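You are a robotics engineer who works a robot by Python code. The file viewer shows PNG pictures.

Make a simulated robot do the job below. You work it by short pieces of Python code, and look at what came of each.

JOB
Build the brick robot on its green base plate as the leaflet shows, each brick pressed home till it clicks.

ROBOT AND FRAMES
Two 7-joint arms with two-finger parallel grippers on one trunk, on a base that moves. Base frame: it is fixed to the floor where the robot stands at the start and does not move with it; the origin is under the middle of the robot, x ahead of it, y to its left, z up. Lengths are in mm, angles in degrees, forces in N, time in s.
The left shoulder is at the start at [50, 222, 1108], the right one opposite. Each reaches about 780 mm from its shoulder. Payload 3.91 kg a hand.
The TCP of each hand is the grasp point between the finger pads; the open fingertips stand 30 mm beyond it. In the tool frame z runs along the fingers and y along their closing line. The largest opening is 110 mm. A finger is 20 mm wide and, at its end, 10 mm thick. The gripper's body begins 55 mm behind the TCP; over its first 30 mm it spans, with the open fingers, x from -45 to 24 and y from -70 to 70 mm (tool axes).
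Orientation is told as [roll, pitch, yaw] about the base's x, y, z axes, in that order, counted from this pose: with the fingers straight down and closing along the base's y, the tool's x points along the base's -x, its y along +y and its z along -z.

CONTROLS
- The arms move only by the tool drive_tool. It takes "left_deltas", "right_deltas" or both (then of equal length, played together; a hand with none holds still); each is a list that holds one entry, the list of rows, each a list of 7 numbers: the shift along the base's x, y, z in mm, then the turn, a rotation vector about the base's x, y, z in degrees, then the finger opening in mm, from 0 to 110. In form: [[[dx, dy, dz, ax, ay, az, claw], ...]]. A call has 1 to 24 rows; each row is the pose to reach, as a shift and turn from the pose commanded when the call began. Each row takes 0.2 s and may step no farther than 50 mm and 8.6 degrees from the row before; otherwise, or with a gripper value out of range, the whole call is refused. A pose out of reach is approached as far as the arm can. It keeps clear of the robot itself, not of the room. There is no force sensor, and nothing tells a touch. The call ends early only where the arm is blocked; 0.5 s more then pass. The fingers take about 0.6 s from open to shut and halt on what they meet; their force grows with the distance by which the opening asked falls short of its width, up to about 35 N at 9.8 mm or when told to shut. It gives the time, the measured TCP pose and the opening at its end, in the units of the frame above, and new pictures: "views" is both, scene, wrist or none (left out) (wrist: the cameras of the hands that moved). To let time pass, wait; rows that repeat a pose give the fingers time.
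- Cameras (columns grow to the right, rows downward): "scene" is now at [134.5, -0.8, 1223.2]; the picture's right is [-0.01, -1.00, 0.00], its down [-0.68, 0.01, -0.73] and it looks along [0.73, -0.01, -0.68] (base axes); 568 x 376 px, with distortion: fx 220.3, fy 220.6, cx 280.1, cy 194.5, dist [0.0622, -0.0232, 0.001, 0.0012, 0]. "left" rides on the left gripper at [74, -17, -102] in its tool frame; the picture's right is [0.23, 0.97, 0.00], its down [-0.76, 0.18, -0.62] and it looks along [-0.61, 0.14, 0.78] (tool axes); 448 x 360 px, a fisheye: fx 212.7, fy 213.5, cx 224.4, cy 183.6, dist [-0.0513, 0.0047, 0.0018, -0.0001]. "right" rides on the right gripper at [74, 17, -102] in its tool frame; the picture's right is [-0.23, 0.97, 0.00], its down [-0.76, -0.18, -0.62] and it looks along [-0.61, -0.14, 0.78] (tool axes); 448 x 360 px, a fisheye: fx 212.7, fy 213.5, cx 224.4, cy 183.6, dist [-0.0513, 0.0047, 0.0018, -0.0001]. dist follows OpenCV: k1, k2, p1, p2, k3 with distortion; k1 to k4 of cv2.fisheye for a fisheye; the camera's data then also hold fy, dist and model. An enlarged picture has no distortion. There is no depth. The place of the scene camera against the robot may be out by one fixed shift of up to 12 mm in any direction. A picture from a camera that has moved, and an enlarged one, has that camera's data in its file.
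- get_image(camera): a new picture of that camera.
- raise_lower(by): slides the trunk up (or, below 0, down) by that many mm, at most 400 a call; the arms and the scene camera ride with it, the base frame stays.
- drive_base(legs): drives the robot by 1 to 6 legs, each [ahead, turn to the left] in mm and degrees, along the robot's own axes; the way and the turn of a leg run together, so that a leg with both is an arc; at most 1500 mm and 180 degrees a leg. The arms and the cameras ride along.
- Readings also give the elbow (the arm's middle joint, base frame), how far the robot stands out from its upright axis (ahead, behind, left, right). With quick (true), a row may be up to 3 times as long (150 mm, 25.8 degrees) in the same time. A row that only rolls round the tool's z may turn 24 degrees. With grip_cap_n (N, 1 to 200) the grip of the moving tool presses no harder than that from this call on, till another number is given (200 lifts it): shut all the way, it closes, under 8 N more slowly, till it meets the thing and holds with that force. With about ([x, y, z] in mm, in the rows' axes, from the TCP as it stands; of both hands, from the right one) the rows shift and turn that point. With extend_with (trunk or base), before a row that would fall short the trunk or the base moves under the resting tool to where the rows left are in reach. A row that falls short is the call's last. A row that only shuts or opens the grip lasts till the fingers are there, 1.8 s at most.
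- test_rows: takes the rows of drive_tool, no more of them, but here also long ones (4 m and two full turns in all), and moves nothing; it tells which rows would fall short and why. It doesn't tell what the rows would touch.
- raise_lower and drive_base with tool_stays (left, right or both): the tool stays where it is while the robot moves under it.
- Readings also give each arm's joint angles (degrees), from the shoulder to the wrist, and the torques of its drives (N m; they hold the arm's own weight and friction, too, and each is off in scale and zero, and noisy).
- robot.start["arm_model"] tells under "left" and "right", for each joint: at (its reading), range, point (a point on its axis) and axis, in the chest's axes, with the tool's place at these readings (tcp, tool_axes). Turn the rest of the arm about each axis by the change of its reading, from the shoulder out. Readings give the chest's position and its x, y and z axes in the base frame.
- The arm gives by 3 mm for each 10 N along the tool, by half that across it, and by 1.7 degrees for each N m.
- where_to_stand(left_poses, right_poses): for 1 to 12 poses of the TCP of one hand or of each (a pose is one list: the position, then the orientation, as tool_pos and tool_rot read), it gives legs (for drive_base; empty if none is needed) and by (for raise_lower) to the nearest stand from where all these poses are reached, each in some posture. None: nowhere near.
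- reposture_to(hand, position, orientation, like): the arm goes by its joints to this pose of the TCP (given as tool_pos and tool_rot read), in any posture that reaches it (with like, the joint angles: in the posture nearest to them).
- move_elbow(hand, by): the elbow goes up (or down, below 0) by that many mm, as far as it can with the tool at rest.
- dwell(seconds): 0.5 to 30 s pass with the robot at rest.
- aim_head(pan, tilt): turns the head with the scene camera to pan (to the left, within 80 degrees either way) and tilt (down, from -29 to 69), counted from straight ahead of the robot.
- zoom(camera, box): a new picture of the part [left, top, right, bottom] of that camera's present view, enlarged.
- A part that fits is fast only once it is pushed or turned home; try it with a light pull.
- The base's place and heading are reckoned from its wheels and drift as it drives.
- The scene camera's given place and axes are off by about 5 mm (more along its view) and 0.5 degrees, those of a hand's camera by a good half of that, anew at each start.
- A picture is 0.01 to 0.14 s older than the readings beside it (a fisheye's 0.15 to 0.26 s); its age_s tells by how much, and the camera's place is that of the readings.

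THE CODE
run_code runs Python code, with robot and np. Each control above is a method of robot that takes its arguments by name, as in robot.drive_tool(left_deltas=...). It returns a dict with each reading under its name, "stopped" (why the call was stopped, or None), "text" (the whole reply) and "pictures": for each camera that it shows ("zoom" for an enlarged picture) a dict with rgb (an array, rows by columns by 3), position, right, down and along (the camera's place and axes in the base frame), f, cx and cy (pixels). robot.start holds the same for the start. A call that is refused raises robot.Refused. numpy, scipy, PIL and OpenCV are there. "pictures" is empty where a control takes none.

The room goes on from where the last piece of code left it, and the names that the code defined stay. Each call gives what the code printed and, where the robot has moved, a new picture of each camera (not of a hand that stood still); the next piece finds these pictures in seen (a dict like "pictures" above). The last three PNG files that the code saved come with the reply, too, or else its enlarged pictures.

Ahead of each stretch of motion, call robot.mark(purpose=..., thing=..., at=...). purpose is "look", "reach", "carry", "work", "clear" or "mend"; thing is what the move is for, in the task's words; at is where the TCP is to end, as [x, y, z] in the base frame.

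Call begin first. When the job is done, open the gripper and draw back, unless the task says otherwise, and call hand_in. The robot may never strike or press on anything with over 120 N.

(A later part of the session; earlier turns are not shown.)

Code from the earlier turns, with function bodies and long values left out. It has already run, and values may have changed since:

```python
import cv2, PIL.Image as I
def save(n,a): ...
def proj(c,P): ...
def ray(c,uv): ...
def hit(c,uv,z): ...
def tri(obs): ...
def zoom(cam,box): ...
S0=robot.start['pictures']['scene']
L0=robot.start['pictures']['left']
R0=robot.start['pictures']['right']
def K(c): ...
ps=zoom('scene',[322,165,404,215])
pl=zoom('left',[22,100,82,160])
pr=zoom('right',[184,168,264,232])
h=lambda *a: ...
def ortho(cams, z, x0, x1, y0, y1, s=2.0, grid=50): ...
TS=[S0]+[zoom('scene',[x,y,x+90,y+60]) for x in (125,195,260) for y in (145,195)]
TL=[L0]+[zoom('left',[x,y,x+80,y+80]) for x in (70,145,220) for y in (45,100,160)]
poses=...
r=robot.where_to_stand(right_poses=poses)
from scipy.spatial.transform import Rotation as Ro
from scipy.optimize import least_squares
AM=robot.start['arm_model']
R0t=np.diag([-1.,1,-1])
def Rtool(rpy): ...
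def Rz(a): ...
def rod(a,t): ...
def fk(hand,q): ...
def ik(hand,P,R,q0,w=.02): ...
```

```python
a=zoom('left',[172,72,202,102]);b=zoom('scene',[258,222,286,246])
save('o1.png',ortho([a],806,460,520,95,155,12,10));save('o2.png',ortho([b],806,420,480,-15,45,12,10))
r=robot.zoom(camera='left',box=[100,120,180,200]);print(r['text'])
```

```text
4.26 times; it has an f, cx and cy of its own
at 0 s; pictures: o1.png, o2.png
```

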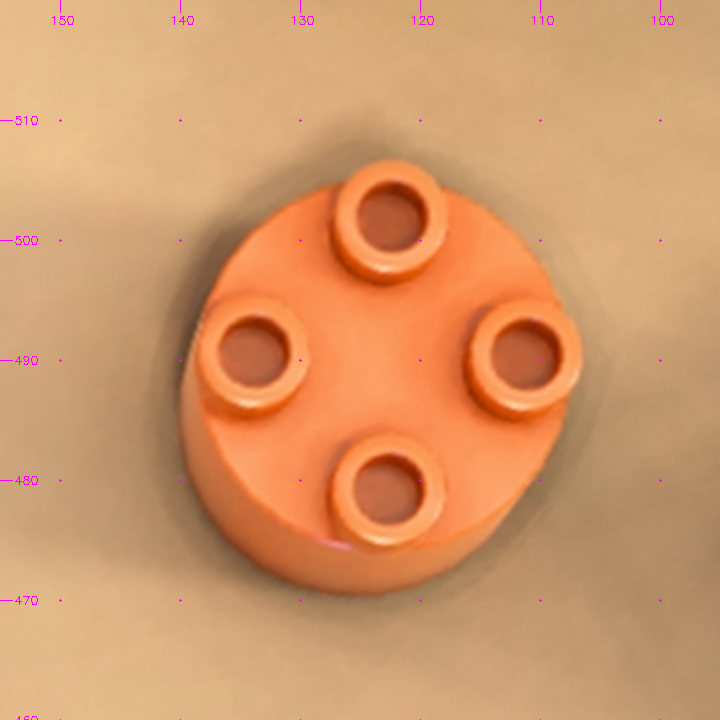

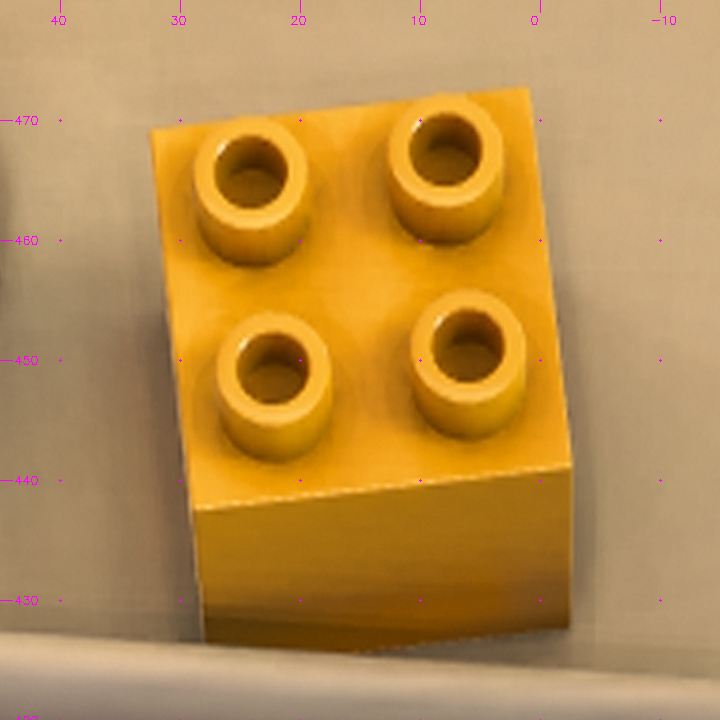

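```python
from scipy.ndimage import map_coordinates
def rect(c,O,ex,ey,hw,hh,s):
    a=(np.arange(int(2*hw*s)+1)/s-hw);b=(np.arange(int(2*hh*s)+1)/s-hh)
    Pm=O+a[None,:,None]*ex+b[:,None,None]*ey
    uv=proj(c,Pm).astype(np.float32)
    H_,W_=c['rgb'].shape[:2]
    m=(uv[...,0]>1)&(uv[...,0]<W_-2)&(uv[...,1]>1)&(uv[...,1]<H_-2)
    return cv2.remap(c['rgb'].astype(np.float32),uv[...,0],uv[...,1],cv2.INTER_CUBIC,borderMode=cv2.BORDER_REPLICATE),m
def ringmap(im,s,ri=3.05,ro=4.7,wo=.6):
    g=np.sqrt(np.clip(im,0,255)+4)
    g=cv2.GaussianBlur(g,(0,0),.15*s)
    gx=cv2.Sobel(g,cv2.CV_32F,1,0);gy=cv2.Sobel(g,cv2.CV_32F,0,1)
    xx=(gx*gx).sum(2);yy=(gy*gy).sum(2);xy=(gx*gy).sum(2);n=(xx+yy+1e-3)**.7
    A=(xx-yy)/n;B=2*xy/n
    k=int(5.6*s);Y,X=np.mgrid[-k:k+1,-k:k+1]/s;r=np.hypot(X,Y)+1e-9
    w=np.exp(-(r-ri)**2/(2*.15**2))/ri+wo*np.exp(-(r-ro)**2/(2*.15**2))/ro;w/=w.sum()
    return cv2.filter2D(A,-1,(w*(X*X-Y*Y)/r**2).astype(np.float32))+cv2.filter2D(B,-1,(w*2*X*Y/r**2).astype(np.float32))
def grid(nx,ny): return np.array([[(i-(nx-1)/2)*16,(j-(ny-1)/2)*16,0] for i in range(nx) for j in range(ny)],float)
def peak(M,x,y,rad):
    x0,y0=int(round(x)),int(round(y));r=int(rad)
    if x0-r<1 or y0-r<1 or x0+r>M.shape[1]-2 or y0+r>M.shape[0]-2: return None
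    W=M[y0-r:y0+r+1,x0-r:x0+r+1];j,i=np.unravel_index(W.argmax(),W.shape)
    if i in(0,2*r) or j in (0,2*r): return None
    i+=x0-r;j+=y0-r
    dx=.5*(M[j,i-1]-M[j,i+1])/(M[j,i-1]-2*M[j,i]+M[j,i+1]);dy=.5*(M[j-1,i]-M[j+1,i])/(M[j-1,i]-2*M[j,i]+M[j+1,i])
    return i+dx,j+dy,M[j,i]
def findstuds(c,G,O,R,srch=6,dyaw=8,s=6,rad=1.2):
    """G stud pattern in the object frame (plane z=0), O,R the guess. gives list of (index, point on plane, score), picture"""
    O=np.asarray(O,float);hw=np.ceil(np.abs(G[:,0]).max()+srch+9+np.abs(G[:,1]).max()*np.sin(np.radians(dyaw)));hh=np.ceil(np.abs(G[:,1]).max()+srch+9+np.abs(G[:,0]).max()*np.sin(np.radians(dyaw)))
    im,m=rect(c,O,R[:,0],-R[:,1],hw,hh,s);M=ringmap(im,s)
    M[cv2.erode(m.astype(np.uint8),np.ones((int(8*s),int(8*s)),np.uint8),borderValue=1)==0]=0
    Mb=cv2.GaussianBlur(cv2.dilate(M,np.ones((3,3),np.uint8)),(0,0),.2*s);best=(-1e9,);n=int(srch*s)
    st=np.degrees(.25/np.linalg.norm(G,axis=1).max())
    for a in np.linspace(-dyaw,dyaw,2*int(dyaw/st)+1) if dyaw>=st else [0]:
        g=G@Rz(a).T;T=0
        for p in g:
            i=int(round((p[0]+hw)*s));j=int(round((-p[1]+hh)*s));T=T+Mb[j-n:j+n+1,i-n:i+n+1]
        j,i=np.unravel_index(T.argmax(),T.shape)
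        if T[j,i]>best[0]: best=(T[j,i],a,(i-n)/s,-(j-n)/s)
    g=G@Rz(best[1]).T+[best[2],best[3],0];res=[];im=np.clip(im,0,255).astype(np.uint8).copy()
    for k,p in enumerate(g):
        pk=peak(M,(p[0]+hw)*s,(-p[1]+hh)*s,rad*s)
        if pk is None or pk[2]<=0: continue
        res.append((k,O+R[:,0]*(pk[0]/s-hw)-R[:,1]*(pk[1]/s-hh),pk[2]))
    if res:
        top=np.percentile([r[2] for r in res],80);res=[r for r in res if r[2]>.45*top]
    for k,Pp,sc in res:
        q=R.T@(Pp-O);cv2.circle(im,(int((q[0]+hw)*s*16),int((-q[1]+hh)*s*16)),int(3.05*s*16),(0,255,255),1,cv2.LINE_AA,4)
    return res,im
def zoomat(cam,c,pts,pad=4,minw=0):
    uv=proj(c,np.asarray(pts,float));lo=uv.min(0)-pad;hi=uv.max(0)+pad;H_,W_=c['rgb'].shape[:2]
    m=(lo+hi)/2;d=np.maximum(hi-lo,minw)/2;lo=m-d;hi=m+d
    return zoom(cam,[max(0,np.floor(lo[0])),max(0,np.floor(lo[1])),min(W_,np.ceil(hi[0])),min(H_,np.ceil(hi[1]))])
def fit2(G,res):
    A=np.array([G[r[0],:2] for r in res]);B=np.array([r[1][:2] for r in res]);a=A-A.mean(0);b=B-B.mean(0)
    z=((a[:,0]-1j*a[:,1])*(b[:,0]+1j*b[:,1])).sum()/(a**2).sum();th=np.degrees(np.angle(z))
    t=B.mean(0)-abs(z)*(Rz(th)[:2,:2]@A.mean(0));e=abs(z)*A@Rz(th)[:2,:2].T+t-B
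    return t,th,abs(z),np.sqrt((e**2).sum(1).mean())
def sheet(ims,w=1400):
    rows=[];cur=[];x=0
    for im in ims:
        if x+im.shape[1]>w and cur: rows.append(cur);cur=[];x=0
        cur.append(im);x+=im.shape[1]+4
    rows.append(cur);W_=max(sum(i.shape[1]+4 for i in r) for r in rows)
    out=np.zeros((sum(max(i.shape[0] for i in r)+4 for r in rows),W_,3),np.uint8);y=0
    for r in rows:
        x=0
        for i in r: out[y:y+i.shape[0],x:x+i.shape[1]]=i;x+=i.shape[1]+4
        y+=max(i.shape[0] for i in r)+4
    return out
B0={'footA':(645,225,13,2,2),'footB':(706,57,57,2,2),'grey1':(540,-86,-5,2,2),'grey2':(480,66,32,2,2),'blue6':(704,-27,97,6,2),
'blue1':(482,-90,-25,2,2),'blue2':(650,300,-20,2,2),'red':(762,180,20,2,2),'yel10':(548,66,79,10,2),'yel1':(457,12,6,2,2),'yel2':(606,-17,35,2,2),
'greyR':(782,281,43,2,2),'or1':(490,122,45,2,2),'or2':(643,146,-35,2,2),'white':(636,79,14,4,2),'blk1':(508,317,-15,2,2),'blk2':(703,154,5,2,2),'wplate':(521,226,92,4,2),'redR':(760,-17,35,2,2)}
OBS0={};ims=[]
for k,(x,y,a,nx,ny) in B0.items():
    G=grid(nx,ny);z=806 if k!='wplate' else 794;O=np.array([x,y,z]);line=k
    for cam,c in (('scene',S0),('left',L0)):
        if cam=='left' and k in('blue6','redR'): continue
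        zc=zoomat(cam,c,(G*1+np.sign(G)*16)@Rz(a).T+O,minw=30)
        res,im=findstuds(zc,G,O,Rz(a),srch=10,dyaw=10,s=5);ims.append(im)
        if len(res)>=2:
            t,th,sc,e=fit2(G,res);line+=f' | {cam} n{len(res)} {t.round(1)} {th:.1f} s{sc:.3f} e{e:.2f}'
            OBS0[k,cam]=(zc,res)
    print(line)
save('o1.png',sheet(ims,2000))
```

```text
footA | scene n4 [651.7 231.5] 15.2 s1.028 e0.05 | left n4 [645.6 223.7] 15.2 s1.007 e0.02
footB | scene n4 [714.5  61.9] 53.4 s1.025 e0.05 | left n4 [706.7  57.6] 53.5 s1.004 e0.03
grey1 | scene n4 [541.3 -85.4] -8.7 s1.026 e0.05 | left n4 [538.3 -86.3] -8.7 s1.001 e0.01
grey2 | scene n4 [480.9  69.5] 30.5 s1.026 e0.04 | left n4 [479.1  65.2] 30.5 s1.002 e0.01
blue6 | scene n12 [703.6 -26.3] 99.2 s1.025 e0.08
blue1 | scene n4 [487.2 -90.3] -27.5 s1.024 e0.03 | left n4 [485.4 -91.2] -27.4 s1.001 e0.01
blue2 | scene n4 [654.9 308.2] -20.2 s1.028 e0.06 | left n4 [649.  298.9] -20.3 s1.010 e0.03
red | scene n4 [770.3 186.7] 22.5 s1.029 e0.04 | left n4 [761.  179.6] 22.3 s1.006 e0.04
yel10 | scene n10 [552.6  70. ] 79.1 s1.025 e0.06 | left n20 [549.   65.5] 79.2 s1.001 e0.03
yel1 | scene n4 [458.4  15. ] 6.6 s1.024 e0.02 | left n4 [457.2  11.8] 6.6 s1.003 e0.01
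yel2 | scene n4 [609.9 -14.5] 34.1 s1.028 e0.05 | left n4 [605. -17.] 34.1 s1.002 e0.02
greyR | scene n2 [781.  278.5] 42.1 s1.028 e0.00 | left n4 [783.8 280.3] 41.8 s1.006 e0.01
or1 | scene n4 [492.6 127.9] 44.4 s1.027 e0.04 | left n4 [490.6 122.5] 44.4 s1.004 e0.01
or2 | scene n4 [647.2 151.9] -28.5 s1.029 e0.06 | left n4 [641.5 145.7] -28.6 s1.004 e0.02
white | scene n8 [641.1  80.6] 21.0 s1.031 e0.07 | left n7 [635.4  75.9] 21.1 s1.004 e0.03
blk1 | scene n4 [510.3 325.3] -14.5 s1.027 e0.03 | left n4 [507.6 316.2] -14.5 s1.006 e0.03
blk2 | scene n4 [709. 160.] 4.4 s1.025 e0.04 | left n4 [701.6 153.6] 4.4 s1.004 e0.05
wplate | scene n8 [527.5 235.3] 93.4 s1.022 e0.05 | left n8 [525.1 228.3] 93.4 s1.004 e0.02
redR
at 0 s; pictures: none, as the robot has not moved
```

```python
MAP={}
for k,(x,y,a,nx,ny) in B0.items():
    if (k,'left') in OBS0:
        zc,res=OBS0[k,'left'];t,th,sc,e=fit2(grid(nx,ny),res);t=L0['position'][:2]+(t-L0['position'][:2])/1.003
    elif (k,'scene') in OBS0:
        zc,res=OBS0[k,'scene'];t,th,sc,e=fit2(grid(nx,ny),res);t=t-[7.5,1.5]
    else: t=np.array([x,y]);th=a
    MAP[k]=np.array([t[0],t[1],th])
G=grid(2,2);O=np.array([770,-17,806.]);zc=zoomat('scene',S0,G*3+O,minw=30);res,im=findstuds(zc,G,O,Rz(40),srch=12,dyaw=25,s=5);print(fit2(G,res),len(res))
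t,th,_,_=fit2(G,res);MAP['redR']=np.array([t[0]-9,t[1]-2,th])
GP=grid(6,10);O=np.array([637.5,-250,790.])
for zc in (ps,pl,pr):
    res,im=findstuds(zc,GP,O,Rz(16),srch=7,dyaw=2,s=5);print(len(res),fit2(GP,res))
robot.mark(purpose='reach',thing='first black slope brick (foot)',at=[645,224,822])
r=robot.drive_base(legs=[[125,-40]]);print(r['text'])
```

```text
(array([766.25779033, -17.72295674]), np.float64(55.89111331545266), np.float64(1.0304143834076207), np.float64(0.07447440709052625)) 4
31 (array([ 639.24799091, -249.67654816]), np.float64(15.501053166856494), np.float64(1.020684247272864), np.float64(0.137548022899098))
60 (array([ 634.57170147, -245.49772216]), np.float64(15.554547626719257), np.float64(0.9913798703046687), np.float64(0.1553666136335315))
51 (array([ 636.65237295, -250.2407853 ]), np.float64(15.479340458351162), np.float64(1.002952132727683), np.float64(0.08809175624937939))
clock: 2.6
left_tool_pos: [598.3, -199.9, 1059.8]
left_tool_rot: [0.0, 0.0, -39.6]
left_grip_width: 110.2
left_joint angles: [106.1, 38.5, -86.4, 88.2, -77.5, 103.8, -128.4]
left_joint torques: [16.31, -0.3, 5.76, -0.88, 0.03, -0.06, -0.02]
left_elbow: [581.9, 78.4, 1177.8]
right_tool_pos: [272.5, -412.0, 1034.7]
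right_tool_rot: [-0.1, 0.0, -39.6]
right_grip_width: 110.2
right_joint angles: [85.0, 47.0, -59.3, 118.9, -79.4, 115.2, -106.6]
right_joint torques: [13.32, -0.18, 4.12, -1.33, 0.01, -0.06, 0.0]
right_elbow: [44.8, -538.1, 1100.1]
trunk travel left (down, up): [-350.0, 132.0]
robot x, y, heading: [113.4, -40.3, -39.5]
stands out: [521.0, 293.0, 456.0, 497.0]
chest position: [113.7, -40.6, 1109.0]
chest axes: [[0.7704, -0.6376, 0.0001], [0.6376, 0.7704, 0.0], [0.0, 0.0001, 1.0]]
head pan, tilt: [-0.5, 42.7]
at 3 s; pictures: scene, right, left, 100_zoom.png
```

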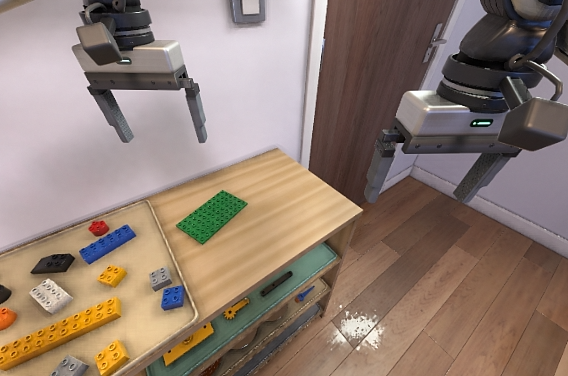

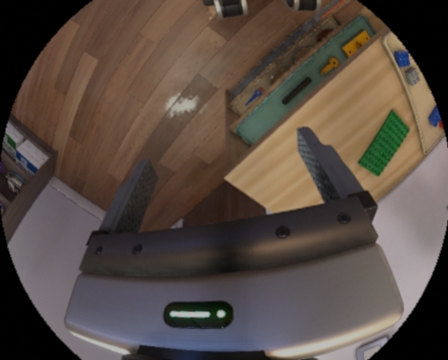

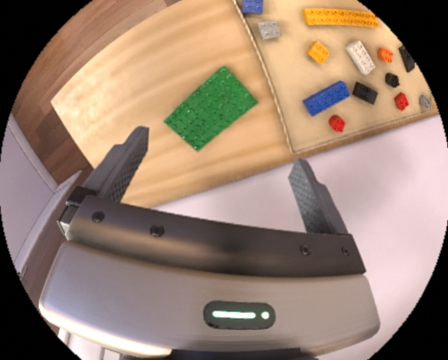

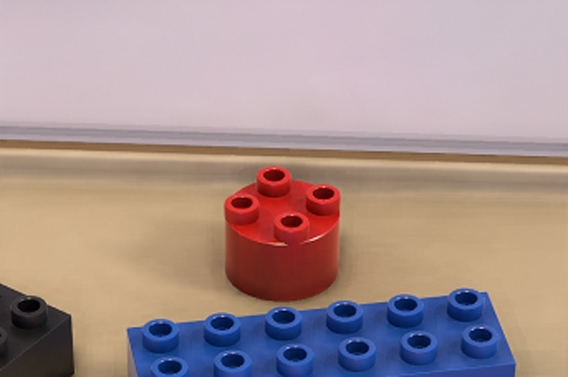

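```python
ST=r
L1=seen['left'];S1=seen['scene'];R1=seen['right']
for c in (L1,S1,R1): print({a:b for a,b in c.items() if a in('position','right','down','along')})
print((L1['position']-ST['left_tool_pos'])@Rtool(ST['left_tool_rot']))
SH={k:(v[3],v[4]) for k,v in B0.items()};SH['plate']=(6,10);MAP['plate']=np.array([636.5,-249,15.5])
ZT={k:807. for k in B0};ZT['wplate']=794.3;ZT['plate']=792.
def meas(k,cam,c,srch=6,dyaw=3,s=6):
    G=grid(*SH[k]);x,y,a=MAP[k];O=np.array([x,y,ZT[k]])
    zc=zoomat(cam,c,(G+np.sign(G)*(8+srch))@Rz(a).T+O,pad=2,minw=30)
    res,im=findstuds(zc,G,O,Rz(a),srch=srch,dyaw=dyaw,s=s)
    return zc,res,im
OBS1={};ims=[]
for cam,c,ks in (('left',L1,['plate','blue6','redR','yel2','grey1','footB','white','red','yel10']),('scene',S1,['plate','blue6','redR','yel2','grey1','footB','white','yel1']),('right',R1,['plate'])):
  for k in ks:
    zc,res,im=meas(k,cam,c,srch=7,s=5);OBS1[k,cam]=(zc,res)
    if len(res)>1: t,th,sc,e=fit2(grid(*SH[k]),res);print(cam,k,len(res),t.round(1),(t-MAP[k][:2]).round(1),round(th-MAP[k][2],2),round(sc,4),round(e,3),'z',round(c['position'][2]-(c['position'][2]-ZT[k])/sc,1))
f1=zoom('left',[110,110,170,170]);f2=zoom('left',[270,140,330,200])
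ims=[]
Rt=Rtool(ST['left_tool_rot']);Pt=np.array(ST['left_tool_pos'])
for f,sg in ((f1,-1),(f2,1)):
    im=cv2.resize(f['rgb'],None,fx=1.5,fy=1.5)
    for x in (-10,10):
        for y in (55,65):
            for z in (30,20):
                u=(proj(f,Pt+Rt@[x,sg*y,z])+.5)*1.5-.5;cv2.circle(im,(int(u[0]),int(u[1])),3,(255,0,0) if z==30 else (0,0,255),-1)
    ims.append(im)
save('o1.png',sheet(ims))
```

```text
{'position': array([ 530.7, -166.5, 1163.7]), 'right': array([ 4.461e-01,  8.950e-01, -6.000e-04]), 'down': array([ 0.7002, -0.3486,  0.6231]), 'along': array([ 0.5574, -0.2784, -0.7821])}
{'position': array([ 216.8, -126.9, 1223.2]), 'right': array([-0.6446, -0.7645,  0.    ]), 'down': array([-0.5188,  0.4374, -0.7346]), 'along': array([ 0.5616, -0.4735, -0.6785])}
{'position': array([ 224.8, -351.1, 1137.2]), 'right': array([7.962e-01, 6.052e-01, 6.000e-04]), 'down': array([ 0.4719, -0.6215,  0.6253]), 'along': array([ 0.3788, -0.4975, -0.7804])}
[  73.37665647  -17.3547194  -103.9       ]
left plate 60 [ 633.8 -249.2] [-2.7 -0.2] -0.01 0.9949 0.042 z 790.1
left blue6 12 [695.3 -29.5] [-0.8 -1.7] -0.09 1.0069 0.021 z 809.5
left redR 4 [756.3 -21.1] [-0.9 -1.4] 0.06 1.0069 0.016 z 809.4
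left yel2 4 [603.5 -18. ] [-0.8 -1.5] -0.02 1.0054 0.015 z 808.9
left grey1 4 [536.7 -87.6] [-1.1 -2. ] -0.06 1.0036 0.008 z 808.3
left footB 4 [705.7  57.1] [-0.1 -0.8] -0.06 1.011 0.009 z 810.9
left white 8 [634.   75.6] [-0.7 -0.7] 0.02 1.0069 0.024 z 809.4
left red 4 [759.8 179.7] [-0.1  0.2] 0.1 1.0088 0.037 z 810.1
left yel10 20 [547.4  65.1] [-1.1 -0.8] 0.0 1.0079 0.046 z 809.8
scene plate 46 [ 635.1 -248.3] [-1.4  0.7] 0.12 1.0157 0.142 z 798.6
scene blue6 12 [699.3 -25.1] [3.2 2.7] 0.25 1.0215 0.056 z 815.8
scene redR 4 [761.7 -16.6] [4.5 3.1] 0.23 1.023 0.04 z 816.3
scene yel2 4 [605.8 -13.5] [1.4 3. ] 0.04 1.0227 0.023 z 816.2
scene grey1 4 [538. -84.] [0.1 1.5] -0.01 1.0209 0.025 z 815.5
scene footB 4 [709.7  62.6] [3.9 4.7] 0.1 1.0249 0.054 z 817.1
scene white 8 [636.8  81.2] [2.1 4.9] -0.0 1.023 0.047 z 816.4
scene yel1 4 [455.1  15.9] [-1.9  3.6] -0.0 1.0198 0.037 z 815.1
right plate 60 [ 630.5 -252.2] [-6.  -3.2] 0.17 0.9979 0.188 z 791.3
at 3 s; pictures: o1.png
```

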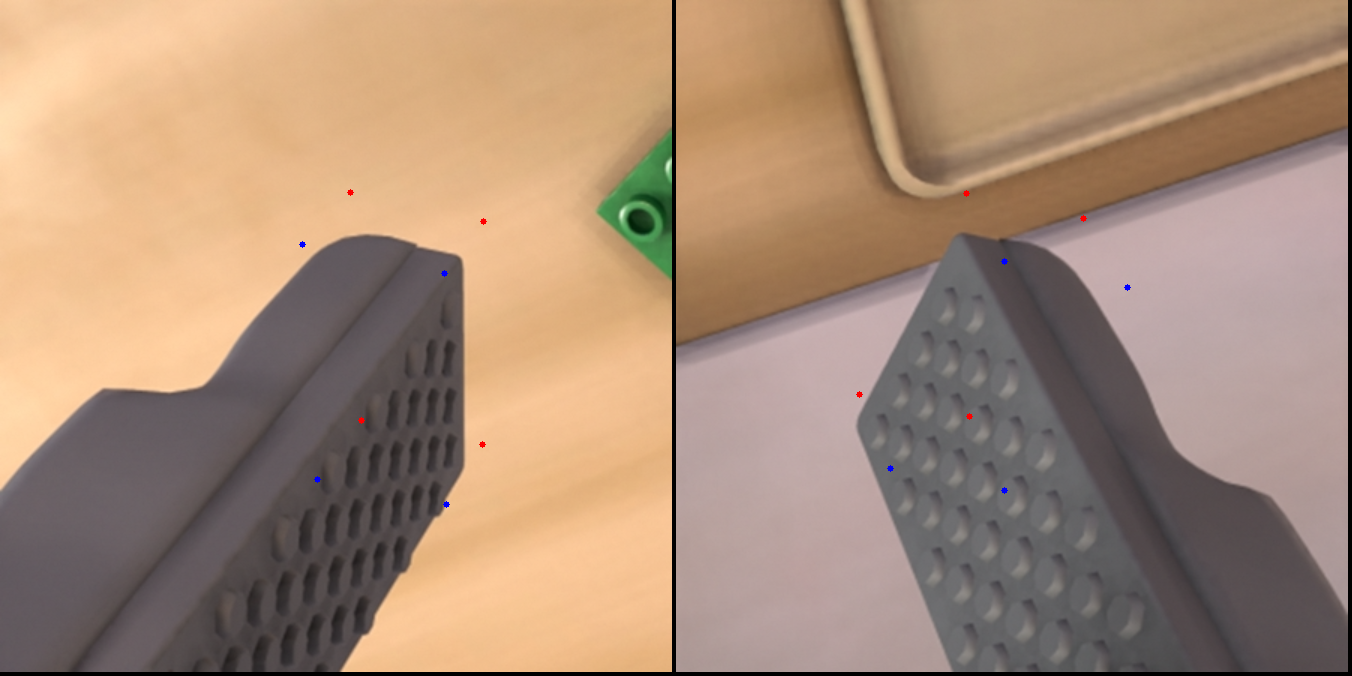

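```python
CMD=np.array([598.0,-200.0,1061.0,-39.55]);CLAW=110.
LOG=[]
def plan(wps,claw=None,step=42,astep=8.3,fil=25,end=.35,cstart=.1,cend=.8,start=None):
    """wps: [x,y,z,yaw]; smooth rows through them"""
    W=[np.array(CMD if start is None else start,float)]+[np.array(w,float) for w in wps];pts=[W[0]]
    for i in range(1,len(W)-1):
        a,b,c=W[i-1],W[i],W[i+1];la=np.linalg.norm((b-a)[:3]);lc=np.linalg.norm((c-b)[:3])
        p=b+(a-b)*min(.5,fil/max(la,1e-6));q=b+(c-b)*min(.5,fil/max(lc,1e-6))
        pts+=[(1-t)**2*p+2*t*(1-t)*b+t*t*q for t in np.linspace(0,1,9)]
    pts.append(W[-1]);pts=np.array(pts);d=np.diff(pts,axis=0)
    cs=np.r_[0,np.cumsum(np.maximum(np.linalg.norm(d[:,:3],axis=1)/step,np.abs(d[:,3])/astep)+1e-9)];T=cs[-1]
    n=1
    while True:
        w=np.minimum(1,np.minimum(.5+.5*np.arange(n),end+.35*np.arange(n)[::-1]))
        if w.sum()>=T: break
        n+=1
    s=np.cumsum(w)/w.sum()*T
    P=np.stack([np.interp(s,cs,pts[:,j]) for j in range(4)],1)
    cl=np.full(n,CLAW) if claw is None else CLAW+(claw-CLAW)*np.clip((s/T-cstart)/(cend-cstart),0,1)
    return np.c_[P,cl]
def torows(A): return [[float(a[0]-CMD[0]),float(a[1]-CMD[1]),float(a[2]-CMD[2]),0.,0.,float(a[3]-CMD[3]),float(a[4])] for a in A]
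def run(A,views='wrist',**kw):
    global CMD,CLAW,ST,LC
    A=np.atleast_2d(np.array(A,float))
    parts=[A] if len(A)<=24 else np.array_split(A,int(np.ceil(len(A)/24)))
    for i,a in enumerate(parts):
        r=robot.drive_tool(left_deltas=[torows(a)],views=views if i==len(parts)-1 else 'none',**kw);ST=r
        CMD=a[-1,:4].copy();CLAW=float(a[-1,4])
        if 'left' in r['pictures']: LC=r['pictures']['left']
        LOG.append((CMD.copy(),{k:v for k,v in r.items() if k!='pictures'}))
        if r['stopped'] or 'short' in r['text']: print('!!',r['text']);raise RuntimeError('stopped')
    print('t',r['clock'],'cmd',CMD.round(2),'read-cmd',(np.array(r['left_tool_pos'])-CMD[:3]).round(1),r['left_tool_rot'],'grip',r['left_grip_width'])
    return r
def test(A):
    t=robot.test_rows(left_deltas=[torows(A[np.unique(np.linspace(0,len(A)-1,min(24,len(A))).round().astype(int))])]);print(t['text']);return t
def axis(a): return np.array([np.cos(np.radians(a)),np.sin(np.radians(a))])
x,y,a=MAP['footA'];p=np.array([x,y])+16*axis(a)
A=plan([[p[0]-10,p[1]-60,915,a-6],[p[0],p[1],868,a]],claw=52,fil=60);print(A.round(0));t=test(A)
```

```text
[[ 601. -181. 1053.  -37.  110.]
 [ 606. -143. 1038.  -32.  108.]
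 [ 611. -105. 1023.  -27.  100.]
 [ 617.  -67. 1008.  -22.   93.]
 [ 622.  -29.  993.  -17.   86.]
 [ 628.    9.  978.  -12.   79.]
 [ 633.   46.  963.   -7.   72.]
 [ 638.   84.  948.   -2.   64.]
 [ 644.  122.  933.    3.   57.]
 [ 649.  159.  916.    8.   52.]
 [ 655.  194.  894.   12.   52.]
 [ 658.  216.  877.   14.   52.]
 [ 660.  228.  868.   15.   52.]]
every row is in reach
at 3 s; pictures: scene
```

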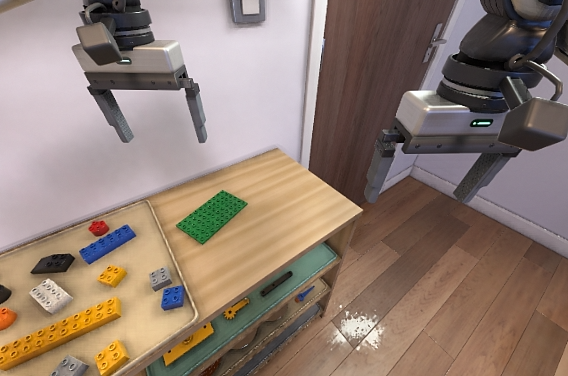

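```python
robot.mark(purpose='reach',thing='first black slope brick (foot)',at=[660,228,823])
r=run(A);print(r['text'])
L2=robot.get_image(camera='left')['pictures']['left']
print({a:b for a,b in L2.items() if a in('position','right','down','along')})
for k in ZT: ZT[k]=808.5
ZT['wplate']=795.7;ZT['plate']=790
def survey(c,ks,cam='left',show=True,**kw):
    O={};ims=[]
    for k in ks:
        try: zc,res,im=meas(k,cam,c,**kw)
        except Exception as ex: print(k,'x',str(ex)[:60]);continue
        ims.append(im)
        if len(res)>1:
            t,th,sc,e=fit2(grid(*SH[k]),res);O[k]=(zc,res)
            print(k,len(res),t.round(1),(t-MAP[k][:2]).round(1),round(th-MAP[k][2],2),round(sc,4),round(e,3),'z',round(c['position'][2]-(c['position'][2]-ZT[k])/sc,1))
    if show and ims: save('o1.png',sheet(ims,1300))
    return O
OBS2=survey(L2,['footA','wplate','blk1','blue2','or2','or1'],s=6)
```

```text
t 5.6 cmd [660.27 227.74 868.    15.19] read-cmd [-0.7  2.9 -0.7] [-0.3, 0.2, 15.2] grip 51.6
clock: 5.6
left_tool_pos: [659.6, 230.6, 867.3]
left_tool_rot: [-0.3, 0.2, 15.2]
left_grip_width: 51.6
left_joint angles: [86.7, 109.9, -96.8, 104.3, -91.1, 80.0, -130.9]
left_joint torques: [1.45, 1.38, 5.91, 0.71, -0.1, -0.11, 0.04]
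left_elbow: [414.8, 372.9, 1108.7]
right_tool_pos: [272.5, -412.0, 1034.8]
right_tool_rot: [-0.1, 0.0, -39.6]
right_grip_width: 110.2
right_joint angles: [85.3, 46.9, -59.1, 118.7, -79.0, 115.5, -106.5]
right_joint torques: [12.91, 0.39, 4.06, -1.46, -0.01, -0.04, -0.01]
right_elbow: [48.6, -538.7, 1097.6]
left joints allow a turn about the tool's z of: [40.0, -300.0]
trunk travel left (down, up): [-350.0, 132.0]
robot x, y, heading: [113.5, -40.4, -39.5]
stands out: [403.0, 293.0, 608.0, 497.0]
chest position: [113.7, -40.1, 1105.9]
chest axes: [[0.7702, -0.6378, 0.0001], [0.6378, 0.7702, 0.0], [-0.0001, 0.0001, 1.0]]
head pan, tilt: [-0.5, 42.7]
{'position': array([593.9, 194. , 970.9]), 'right': array([-0.4733,  0.8809, -0.003 ]), 'down': array([0.6913, 0.3736, 0.6185]), 'along': array([ 0.5459,  0.2906, -0.7858])}
footA 4 [642.5 227.5] [-2.4  4. ] 0.25 0.9868 0.032 z 806.3
wplate 8 [524.7 231.5] [-0.   3.4] 0.39 0.9855 0.024 z 793.1
blk1 4 [506.9 317.4] [-0.4  1.6] 0.26 0.9831 0.022 z 805.7
blue2 4 [645.3 301.1] [-2.9  2.5] 0.19 0.9871 0.024 z 806.4
or2 4 [638.8 151.3] [-1.9  5.5] 0.29 0.9825 0.01 z 805.6
or1 x -54.0 is not a number from 0 to 360
at 6 s; pictures: scene, left, o1.png
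```

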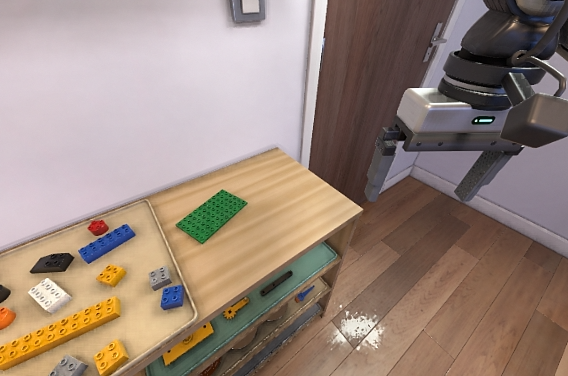

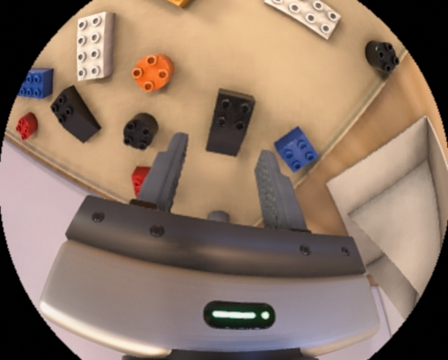

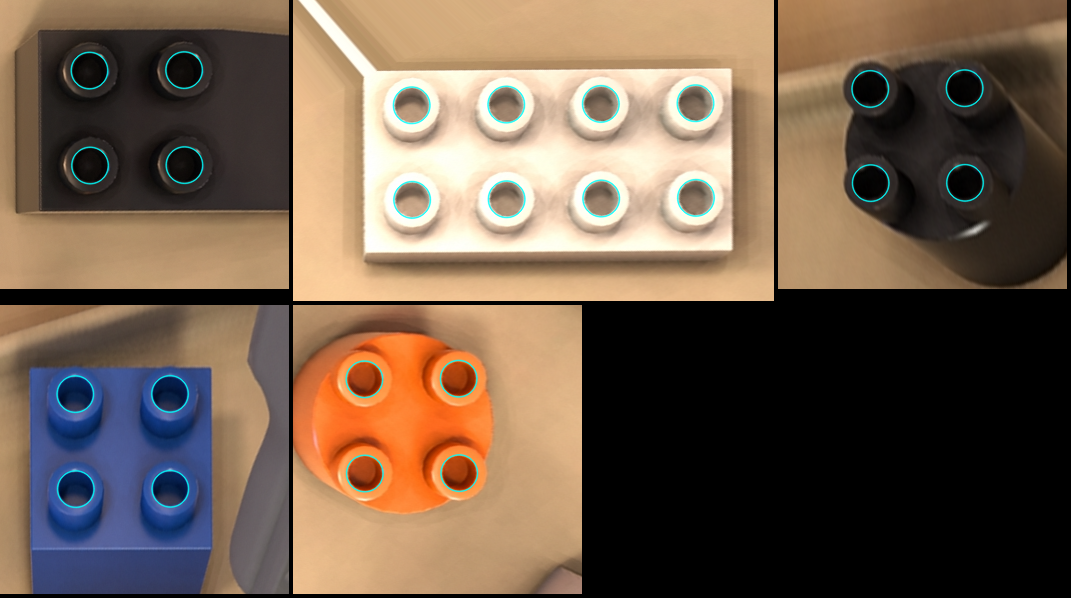

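```python
OBS2.update(survey(L2,['white','footB','blk2'],s=6,show=False))
def bearings(k,zc,res):
    G=grid(*SH[k]);Rc=np.stack([zc['right'],zc['down'],zc['along']],1)
    d=(np.array([r[1] for r in res])-zc['position'])@np.linalg.inv(Rc).T
    return G[[r[0] for r in res]],d/np.linalg.norm(d,axis=1,keepdims=True)
def camR(c):
    u,s,v=np.linalg.svd(np.stack([c['right'],c['down'],c['along']],1));return u@v
V=[]
def addview(c,O,cmd=None,st=None,tag=''):
    V.append(dict(p=c['position'].copy(),R=camR(c),obs={k:bearings(k,*v) for k,v in O.items()},cmd=None if cmd is None else np.array(cmd),st=st,tag=tag));return V[-1]
O0={k[0]:v for k,v in OBS0.items() if k[1]=='left'}
O0['plate']=(pl,findstuds(pl,GP,np.array([635,-247,790.]),Rz(15.5),srch=7,dyaw=2,s=5)[0])
addview(L0,O0,tag='start');addview(L1,{k[0]:v for k,v in OBS1.items() if k[1]=='left'},[598.0,-200.0,1061.0,-39.55]);addview(L2,OBS2,CMD,ST)
def BAfree(V,fs=False):
    ks=sorted({k for v in V for k in v['obs']});n=len(ks)
    def un(x): return x[:3*n].reshape(n,3),x[3*n:3*n+3],x[3*n+3],x[3*n+4:].reshape(-1,6)
    def f(x):
        ob,z,df,cs=un(x);e=[]
        for v,c in zip(V,cs):
            R=Ro.from_rotvec(np.radians(c[3:])).as_matrix()@v['R'];p=v['p']+c[:3]
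            for k,(G,d) in v['obs'].items():
                o=ob[ks.index(k)];Pw=G@Rz(o[2]).T+[o[0],o[1],z[{'wplate':1,'plate':2}.get(k,0)]]
                q=(Pw-p)@R;q=q*[1+df,1+df,1];q/=np.linalg.norm(q,axis=1,keepdims=True);e.append(((q-d)/1.5e-4).ravel())
            e.append(c[:3]/30);e.append(c[3:]/10)
        e.append([df/(.01 if fs else 1e-6)]);return np.concatenate(e)
    x0=np.r_[np.array([MAP[k] for k in ks]).ravel(),807,794,790,0,np.zeros(6*len(V))]
    s=least_squares(f,x0,loss='soft_l1',x_scale='jac');ob,z,df,cs=un(s.x)
    print('rms',np.sqrt((s.fun**2).mean()),'z',z.round(2),'df',df)
    for v,c in zip(V,cs): print(c.round(2),'cam frame',(c[:3]@v['R']).round(2),(c[3:]@v['R']).round(3))
    return dict(zip(ks,ob)),z,cs
o=BAfree(V);o=BAfree(V,True)
print([ (z['position'],z['along']) for z in (L2,OBS2['footA'][0],LC)])
```

```text
white 5 [633.4  83. ] [-1.3  6.8] 0.32 0.9791 0.018 z 805.0
footB 4 [703.1  65.6] [-2.7  7.7] 0.33 0.9746 0.039 z 804.3
blk2 4 [697.5 159.2] [-3.2  5.5] 0.35 0.9776 0.044 z 804.8
rms 0.45654098049811903 z [806.95 794.23 789.23] df -4.3641526874645043e-10
[-0.95  1.09 -0.46 -0.22  0.01  0.06] cam frame [ 1.28 -0.81 -0.06] [ 0.062 -0.13  -0.177]
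[ 1.23  2.85 -1.12 -0.18  0.08  0.11] cam frame [ 3.1  -0.83  0.77] [-0.009 -0.08  -0.208]
[-0.25 -3.91  1.47 -0.18 -0.06 -0.21] cam frame [-3.33 -0.72 -2.43] [ 0.028 -0.276  0.049]
rms 0.45641190102118606 z [806.95 794.23 789.23] df -0.0001255923226950214
[-1.    1.09 -0.48 -0.22  0.02  0.06] cam frame [ 1.28 -0.87 -0.08] [ 0.066 -0.129 -0.177]
[ 1.18  2.81 -1.14 -0.18  0.08  0.11] cam frame [ 3.05 -0.86  0.77] [-0.005 -0.08  -0.21 ]
[-0.33 -3.91  1.46 -0.18 -0.06 -0.21] cam frame [-3.3  -0.79 -2.46] [ 0.032 -0.276  0.049]
[(array([593.9, 194. , 970.9]), array([ 0.5459,  0.2906, -0.7858])), (array([593.9, 194. , 970.9]), array([ 0.5459,  0.2906, -0.7858])), (array([593.9, 194. , 970.9]), array([ 0.5459,  0.2906, -0.7858]))]
at 6 s; pictures: 133_zoom.png, 134_zoom.png, 135_zoom.png
```

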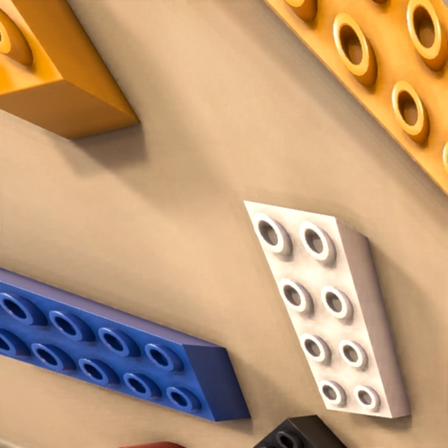

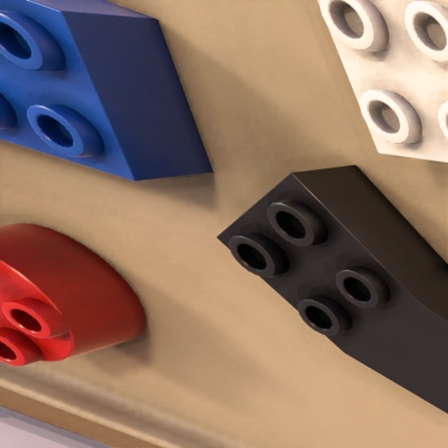

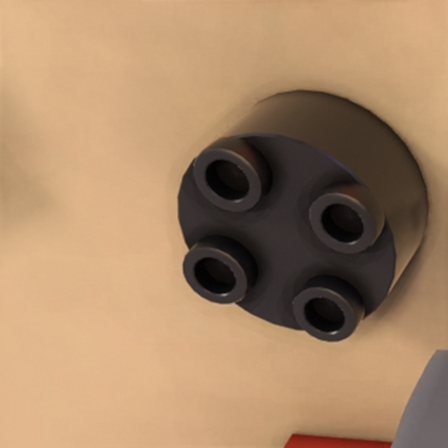

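```python
g1=zoom('left',[150,120,205,175]);g2=zoom('left',[240,135,295,190])
up=lambda z:cv2.resize(np.clip((z['rgb']/255.)**.7*300,0,255).astype(np.uint8),None,fx=1.5,fy=1.5,interpolation=cv2.INTER_CUBIC)
save('o1.png',sheet([up(g1),up(g2)]));save('o2.png',sheet([up(f1),up(f2)]))
```

```text
at 6 s; pictures: o1.png, o2.png
```

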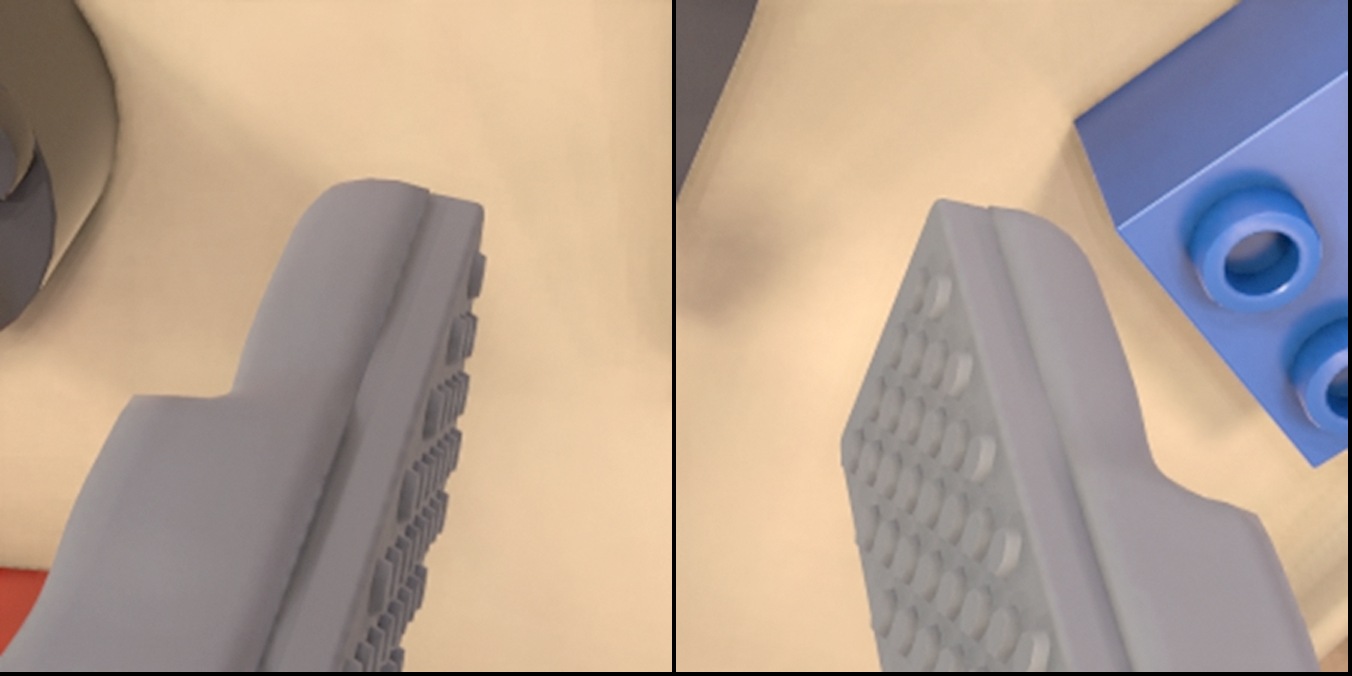

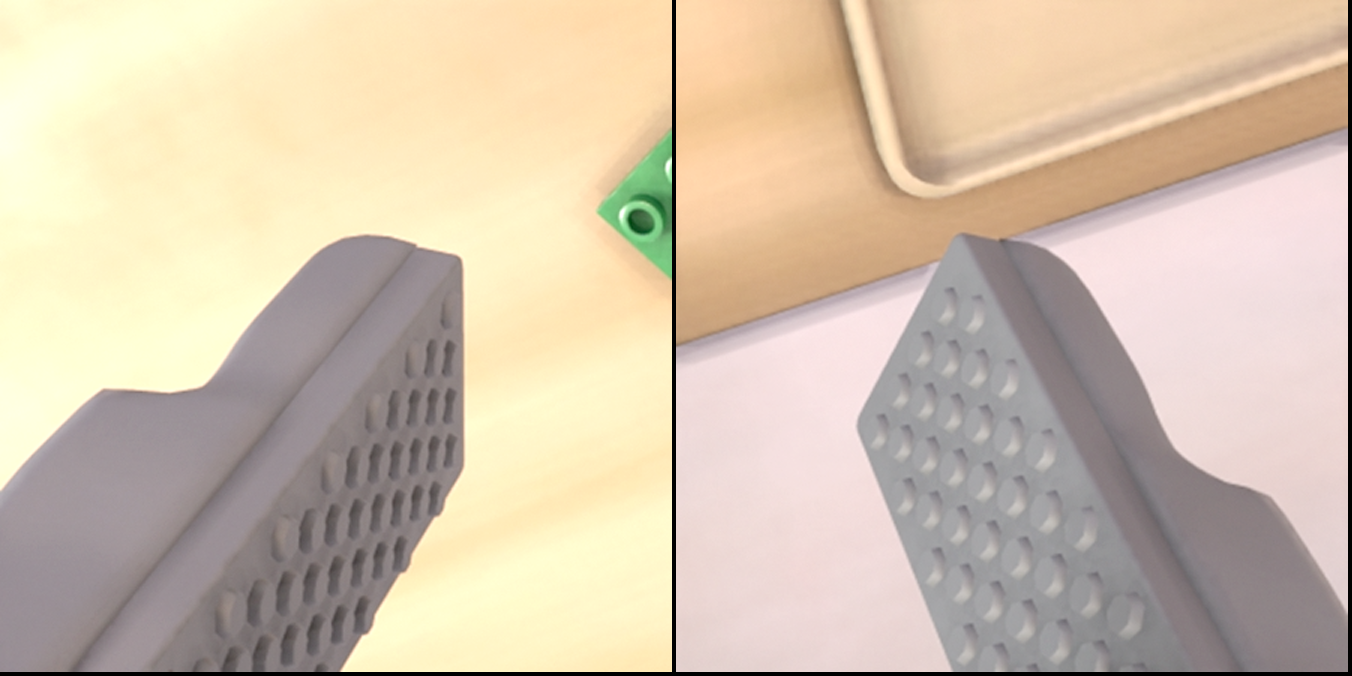

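```python
RC=np.mean([Rtool(s).T@camR(c) for s,c in (([0,0,0],L0),([0,0,-39.6],L1),([-.3,.2,15.2],L2))],0);u,s_,v=np.linalg.svd(RC);RC=u@v;print(RC.round(4))
PC=np.array([74,-17,-102.])
def tcam(z,dy=0): return dict(z,position=PC+[0,dy,0],right=RC[:,0],down=RC[:,1],along=RC[:,2])
h=lambda *a:(np.array(a,float)+.5)/1.5-.5
w1,w2=110.1/2,51.8/2
for nm,ob in {'seam-':[(tcam(g1,w2),h(430,189)),(tcam(f1,w1),h(416,243))],'seam+':[(tcam(g2,-w2),h(317,207)),(tcam(f2,-w1),h(326,239))],
 'pad-':[(tcam(g1,w2),h(483,204)),(tcam(f1,w1),h(461,256))],'pad+':[(tcam(g2,-w2),h(262,198)),(tcam(f2,-w1),h(283,232))],'far+':[(tcam(g2,-w2),h(165,448)),(tcam(f2,-w1),h(181,421))]}.items():
    p,e=tri(ob);print(nm,p.round(2),np.round(e,2))
```

```text
[[ 2.265e-01 -7.617e-01 -6.070e-01]
 [ 9.740e-01  1.770e-01  1.413e-01]
 [-2.000e-04 -6.232e-01  7.820e-01]]
seam- [ 8.18 -4.31 30.77] [0.03 0.03]
seam+ [ 8.05  4.3  30.58] [0.01 0.01]
pad- [ 7.59 -1.09 31.42] [0.01 0.01]
pad+ [ 7.87  0.71 30.57] [0.01 0.01]
far+ [-11.62   0.81  30.8 ] [0.24 0.24]
at 6 s; pictures: none, as the robot has not moved
```

```python
ob,zz,cs=o
for k in ob: MAP[k]=ob[k].copy()
for k in ZT: ZT[k]=zz[{'wplate':1,'plate':2}.get(k,0)]
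TIP=np.array([-1.9,0,31.]);KS=1.008
def tip_from_cam(p,R):
    Rt=R@RC.T; return p+Rt@(TIP-PC)/KS,Rt
def rpy(Rt): return Ro.from_matrix(Rt@R0t.T).as_euler('xyz',degrees=True)
c=cs[2];p,Rt=tip_from_cam(V[2]['p']+c[:3],Ro.from_rotvec(np.radians(c[3:])).as_matrix()@V[2]['R']);print(p,rpy(Rt))
x,y,a=MAP['footA'];g=np.r_[np.array([x,y])+15*axis(a),ZT['footA']-23.7+8.5];d=(g-p)*KS;print(d,a-rpy(Rt)[2])
T=CMD+np.r_[d,a-rpy(Rt)[2]]
A=plan([T+[0,0,22,0],T],step=22,fil=8);print(A.round(1))
robot.mark(purpose='reach',thing='first black slope brick (foot)',at=T[:3].tolist())
r=run(A)
L3=robot.get_image(camera='left')['pictures']['left']
OBS3=survey(L3,['footA','blue2','or2','white'],s=7)
```

```text
[661.60499897 224.6334938  839.91386303] [-0.44772961  0.28455592 14.94488221]
[ -3.84343429   2.82211197 -48.55170386] 0.3514114283080474
[[658.9 228.7 858.6  15.3  52. ]
 [656.6 230.4 839.6  15.5  52. ]
 [656.4 230.6 826.2  15.5  52. ]
 [656.4 230.6 819.4  15.5  52. ]]
t 6.8 cmd [656.43 230.56 819.45  15.54] read-cmd [-0.9  0.4 -1.5] [-0.1, 0.2, 15.5] grip 51.6
footA 2 [641.9 216.9] [-1.5 -6.5] -2.26 1.0358 0.0 z 810.9
blue2 3 [647.9 297.8] [ 1.5 -0.4] 0.09 0.9944 0.029 z 806.3
or2 4 [640.6 146.8] [1.2 1. ] -0.05 0.9863 0.014 z 805.4
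white 7 [634.8  78.4] [1.2 2.3] -0.04 0.9832 0.043 z 805.0
at 7 s; pictures: scene, left, o1.png
```

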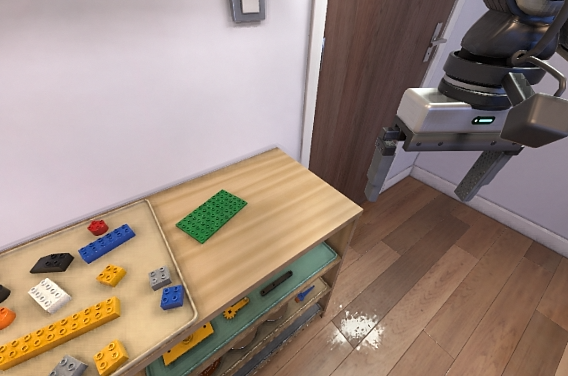

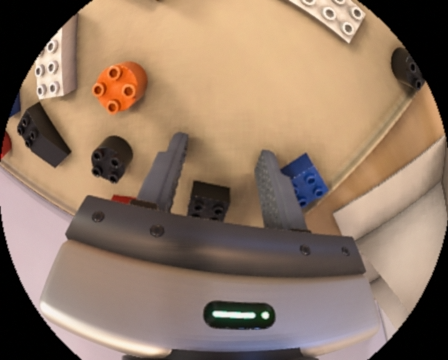

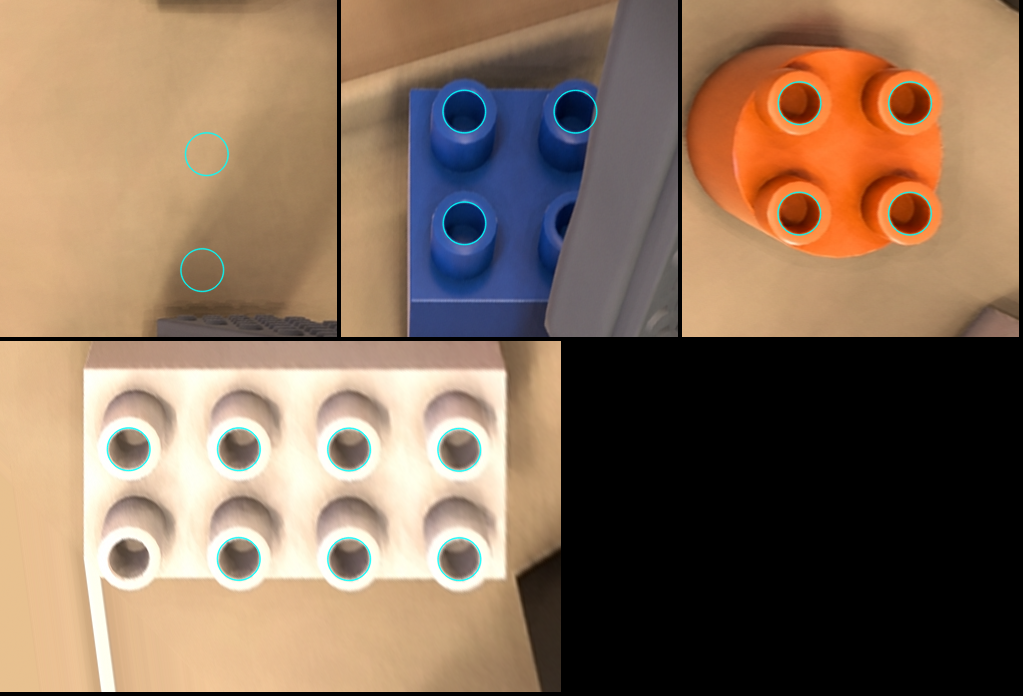

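```python
print(r['text'])
a=zoom('left',[130,110,330,240]);b=zoom('left',[180,170,240,230])
print(hit(L3,[[208,205]],807))
save('o1.png',cv2.resize(a['rgb'],None,fx=2,fy=2));save('o2.png',up(b))
save('o3.png',ortho([L3,a,b],807,560,820,100,360,3,20))
```

```text
clock: 6.8
left_tool_pos: [655.5, 231.0, 817.9]
left_tool_rot: [-0.1, 0.2, 15.5]
left_grip_width: 51.6
left_joint angles: [83.1, 108.1, -103.9, 102.8, -92.3, 69.6, -130.0]
left_joint torques: [1.76, 1.89, 5.66, 0.2, 0.06, -0.14, -0.05]
left_elbow: [420.5, 364.9, 1110.0]
right_tool_pos: [272.6, -412.1, 1034.7]
right_tool_rot: [-0.1, 0.0, -39.6]
right_grip_width: 110.2
right_joint angles: [85.3, 46.9, -59.1, 118.7, -79.1, 115.5, -106.5]
right_joint torques: [12.89, 0.39, 4.09, -1.41, 0.0, -0.03, -0.02]
right_elbow: [48.6, -538.7, 1097.6]
left joints allow a turn about the tool's z of: [40.0, -300.0]
trunk travel left (down, up): [-347.0, 135.0]
robot x, y, heading: [113.5, -40.4, -39.5]
stands out: [404.0, 293.0, 606.0, 497.0]
chest position: [113.8, -40.2, 1105.9]
chest axes: [[0.7702, -0.6378, 0.0], [0.6378, 0.7702, 0.0], [0.0, 0.0, 1.0]]
head pan, tilt: [-0.5, 42.7]
[[693.84265389 237.94789749 807.        ]]
at 7 s; pictures: o1.png, o2.png, o3.png
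```

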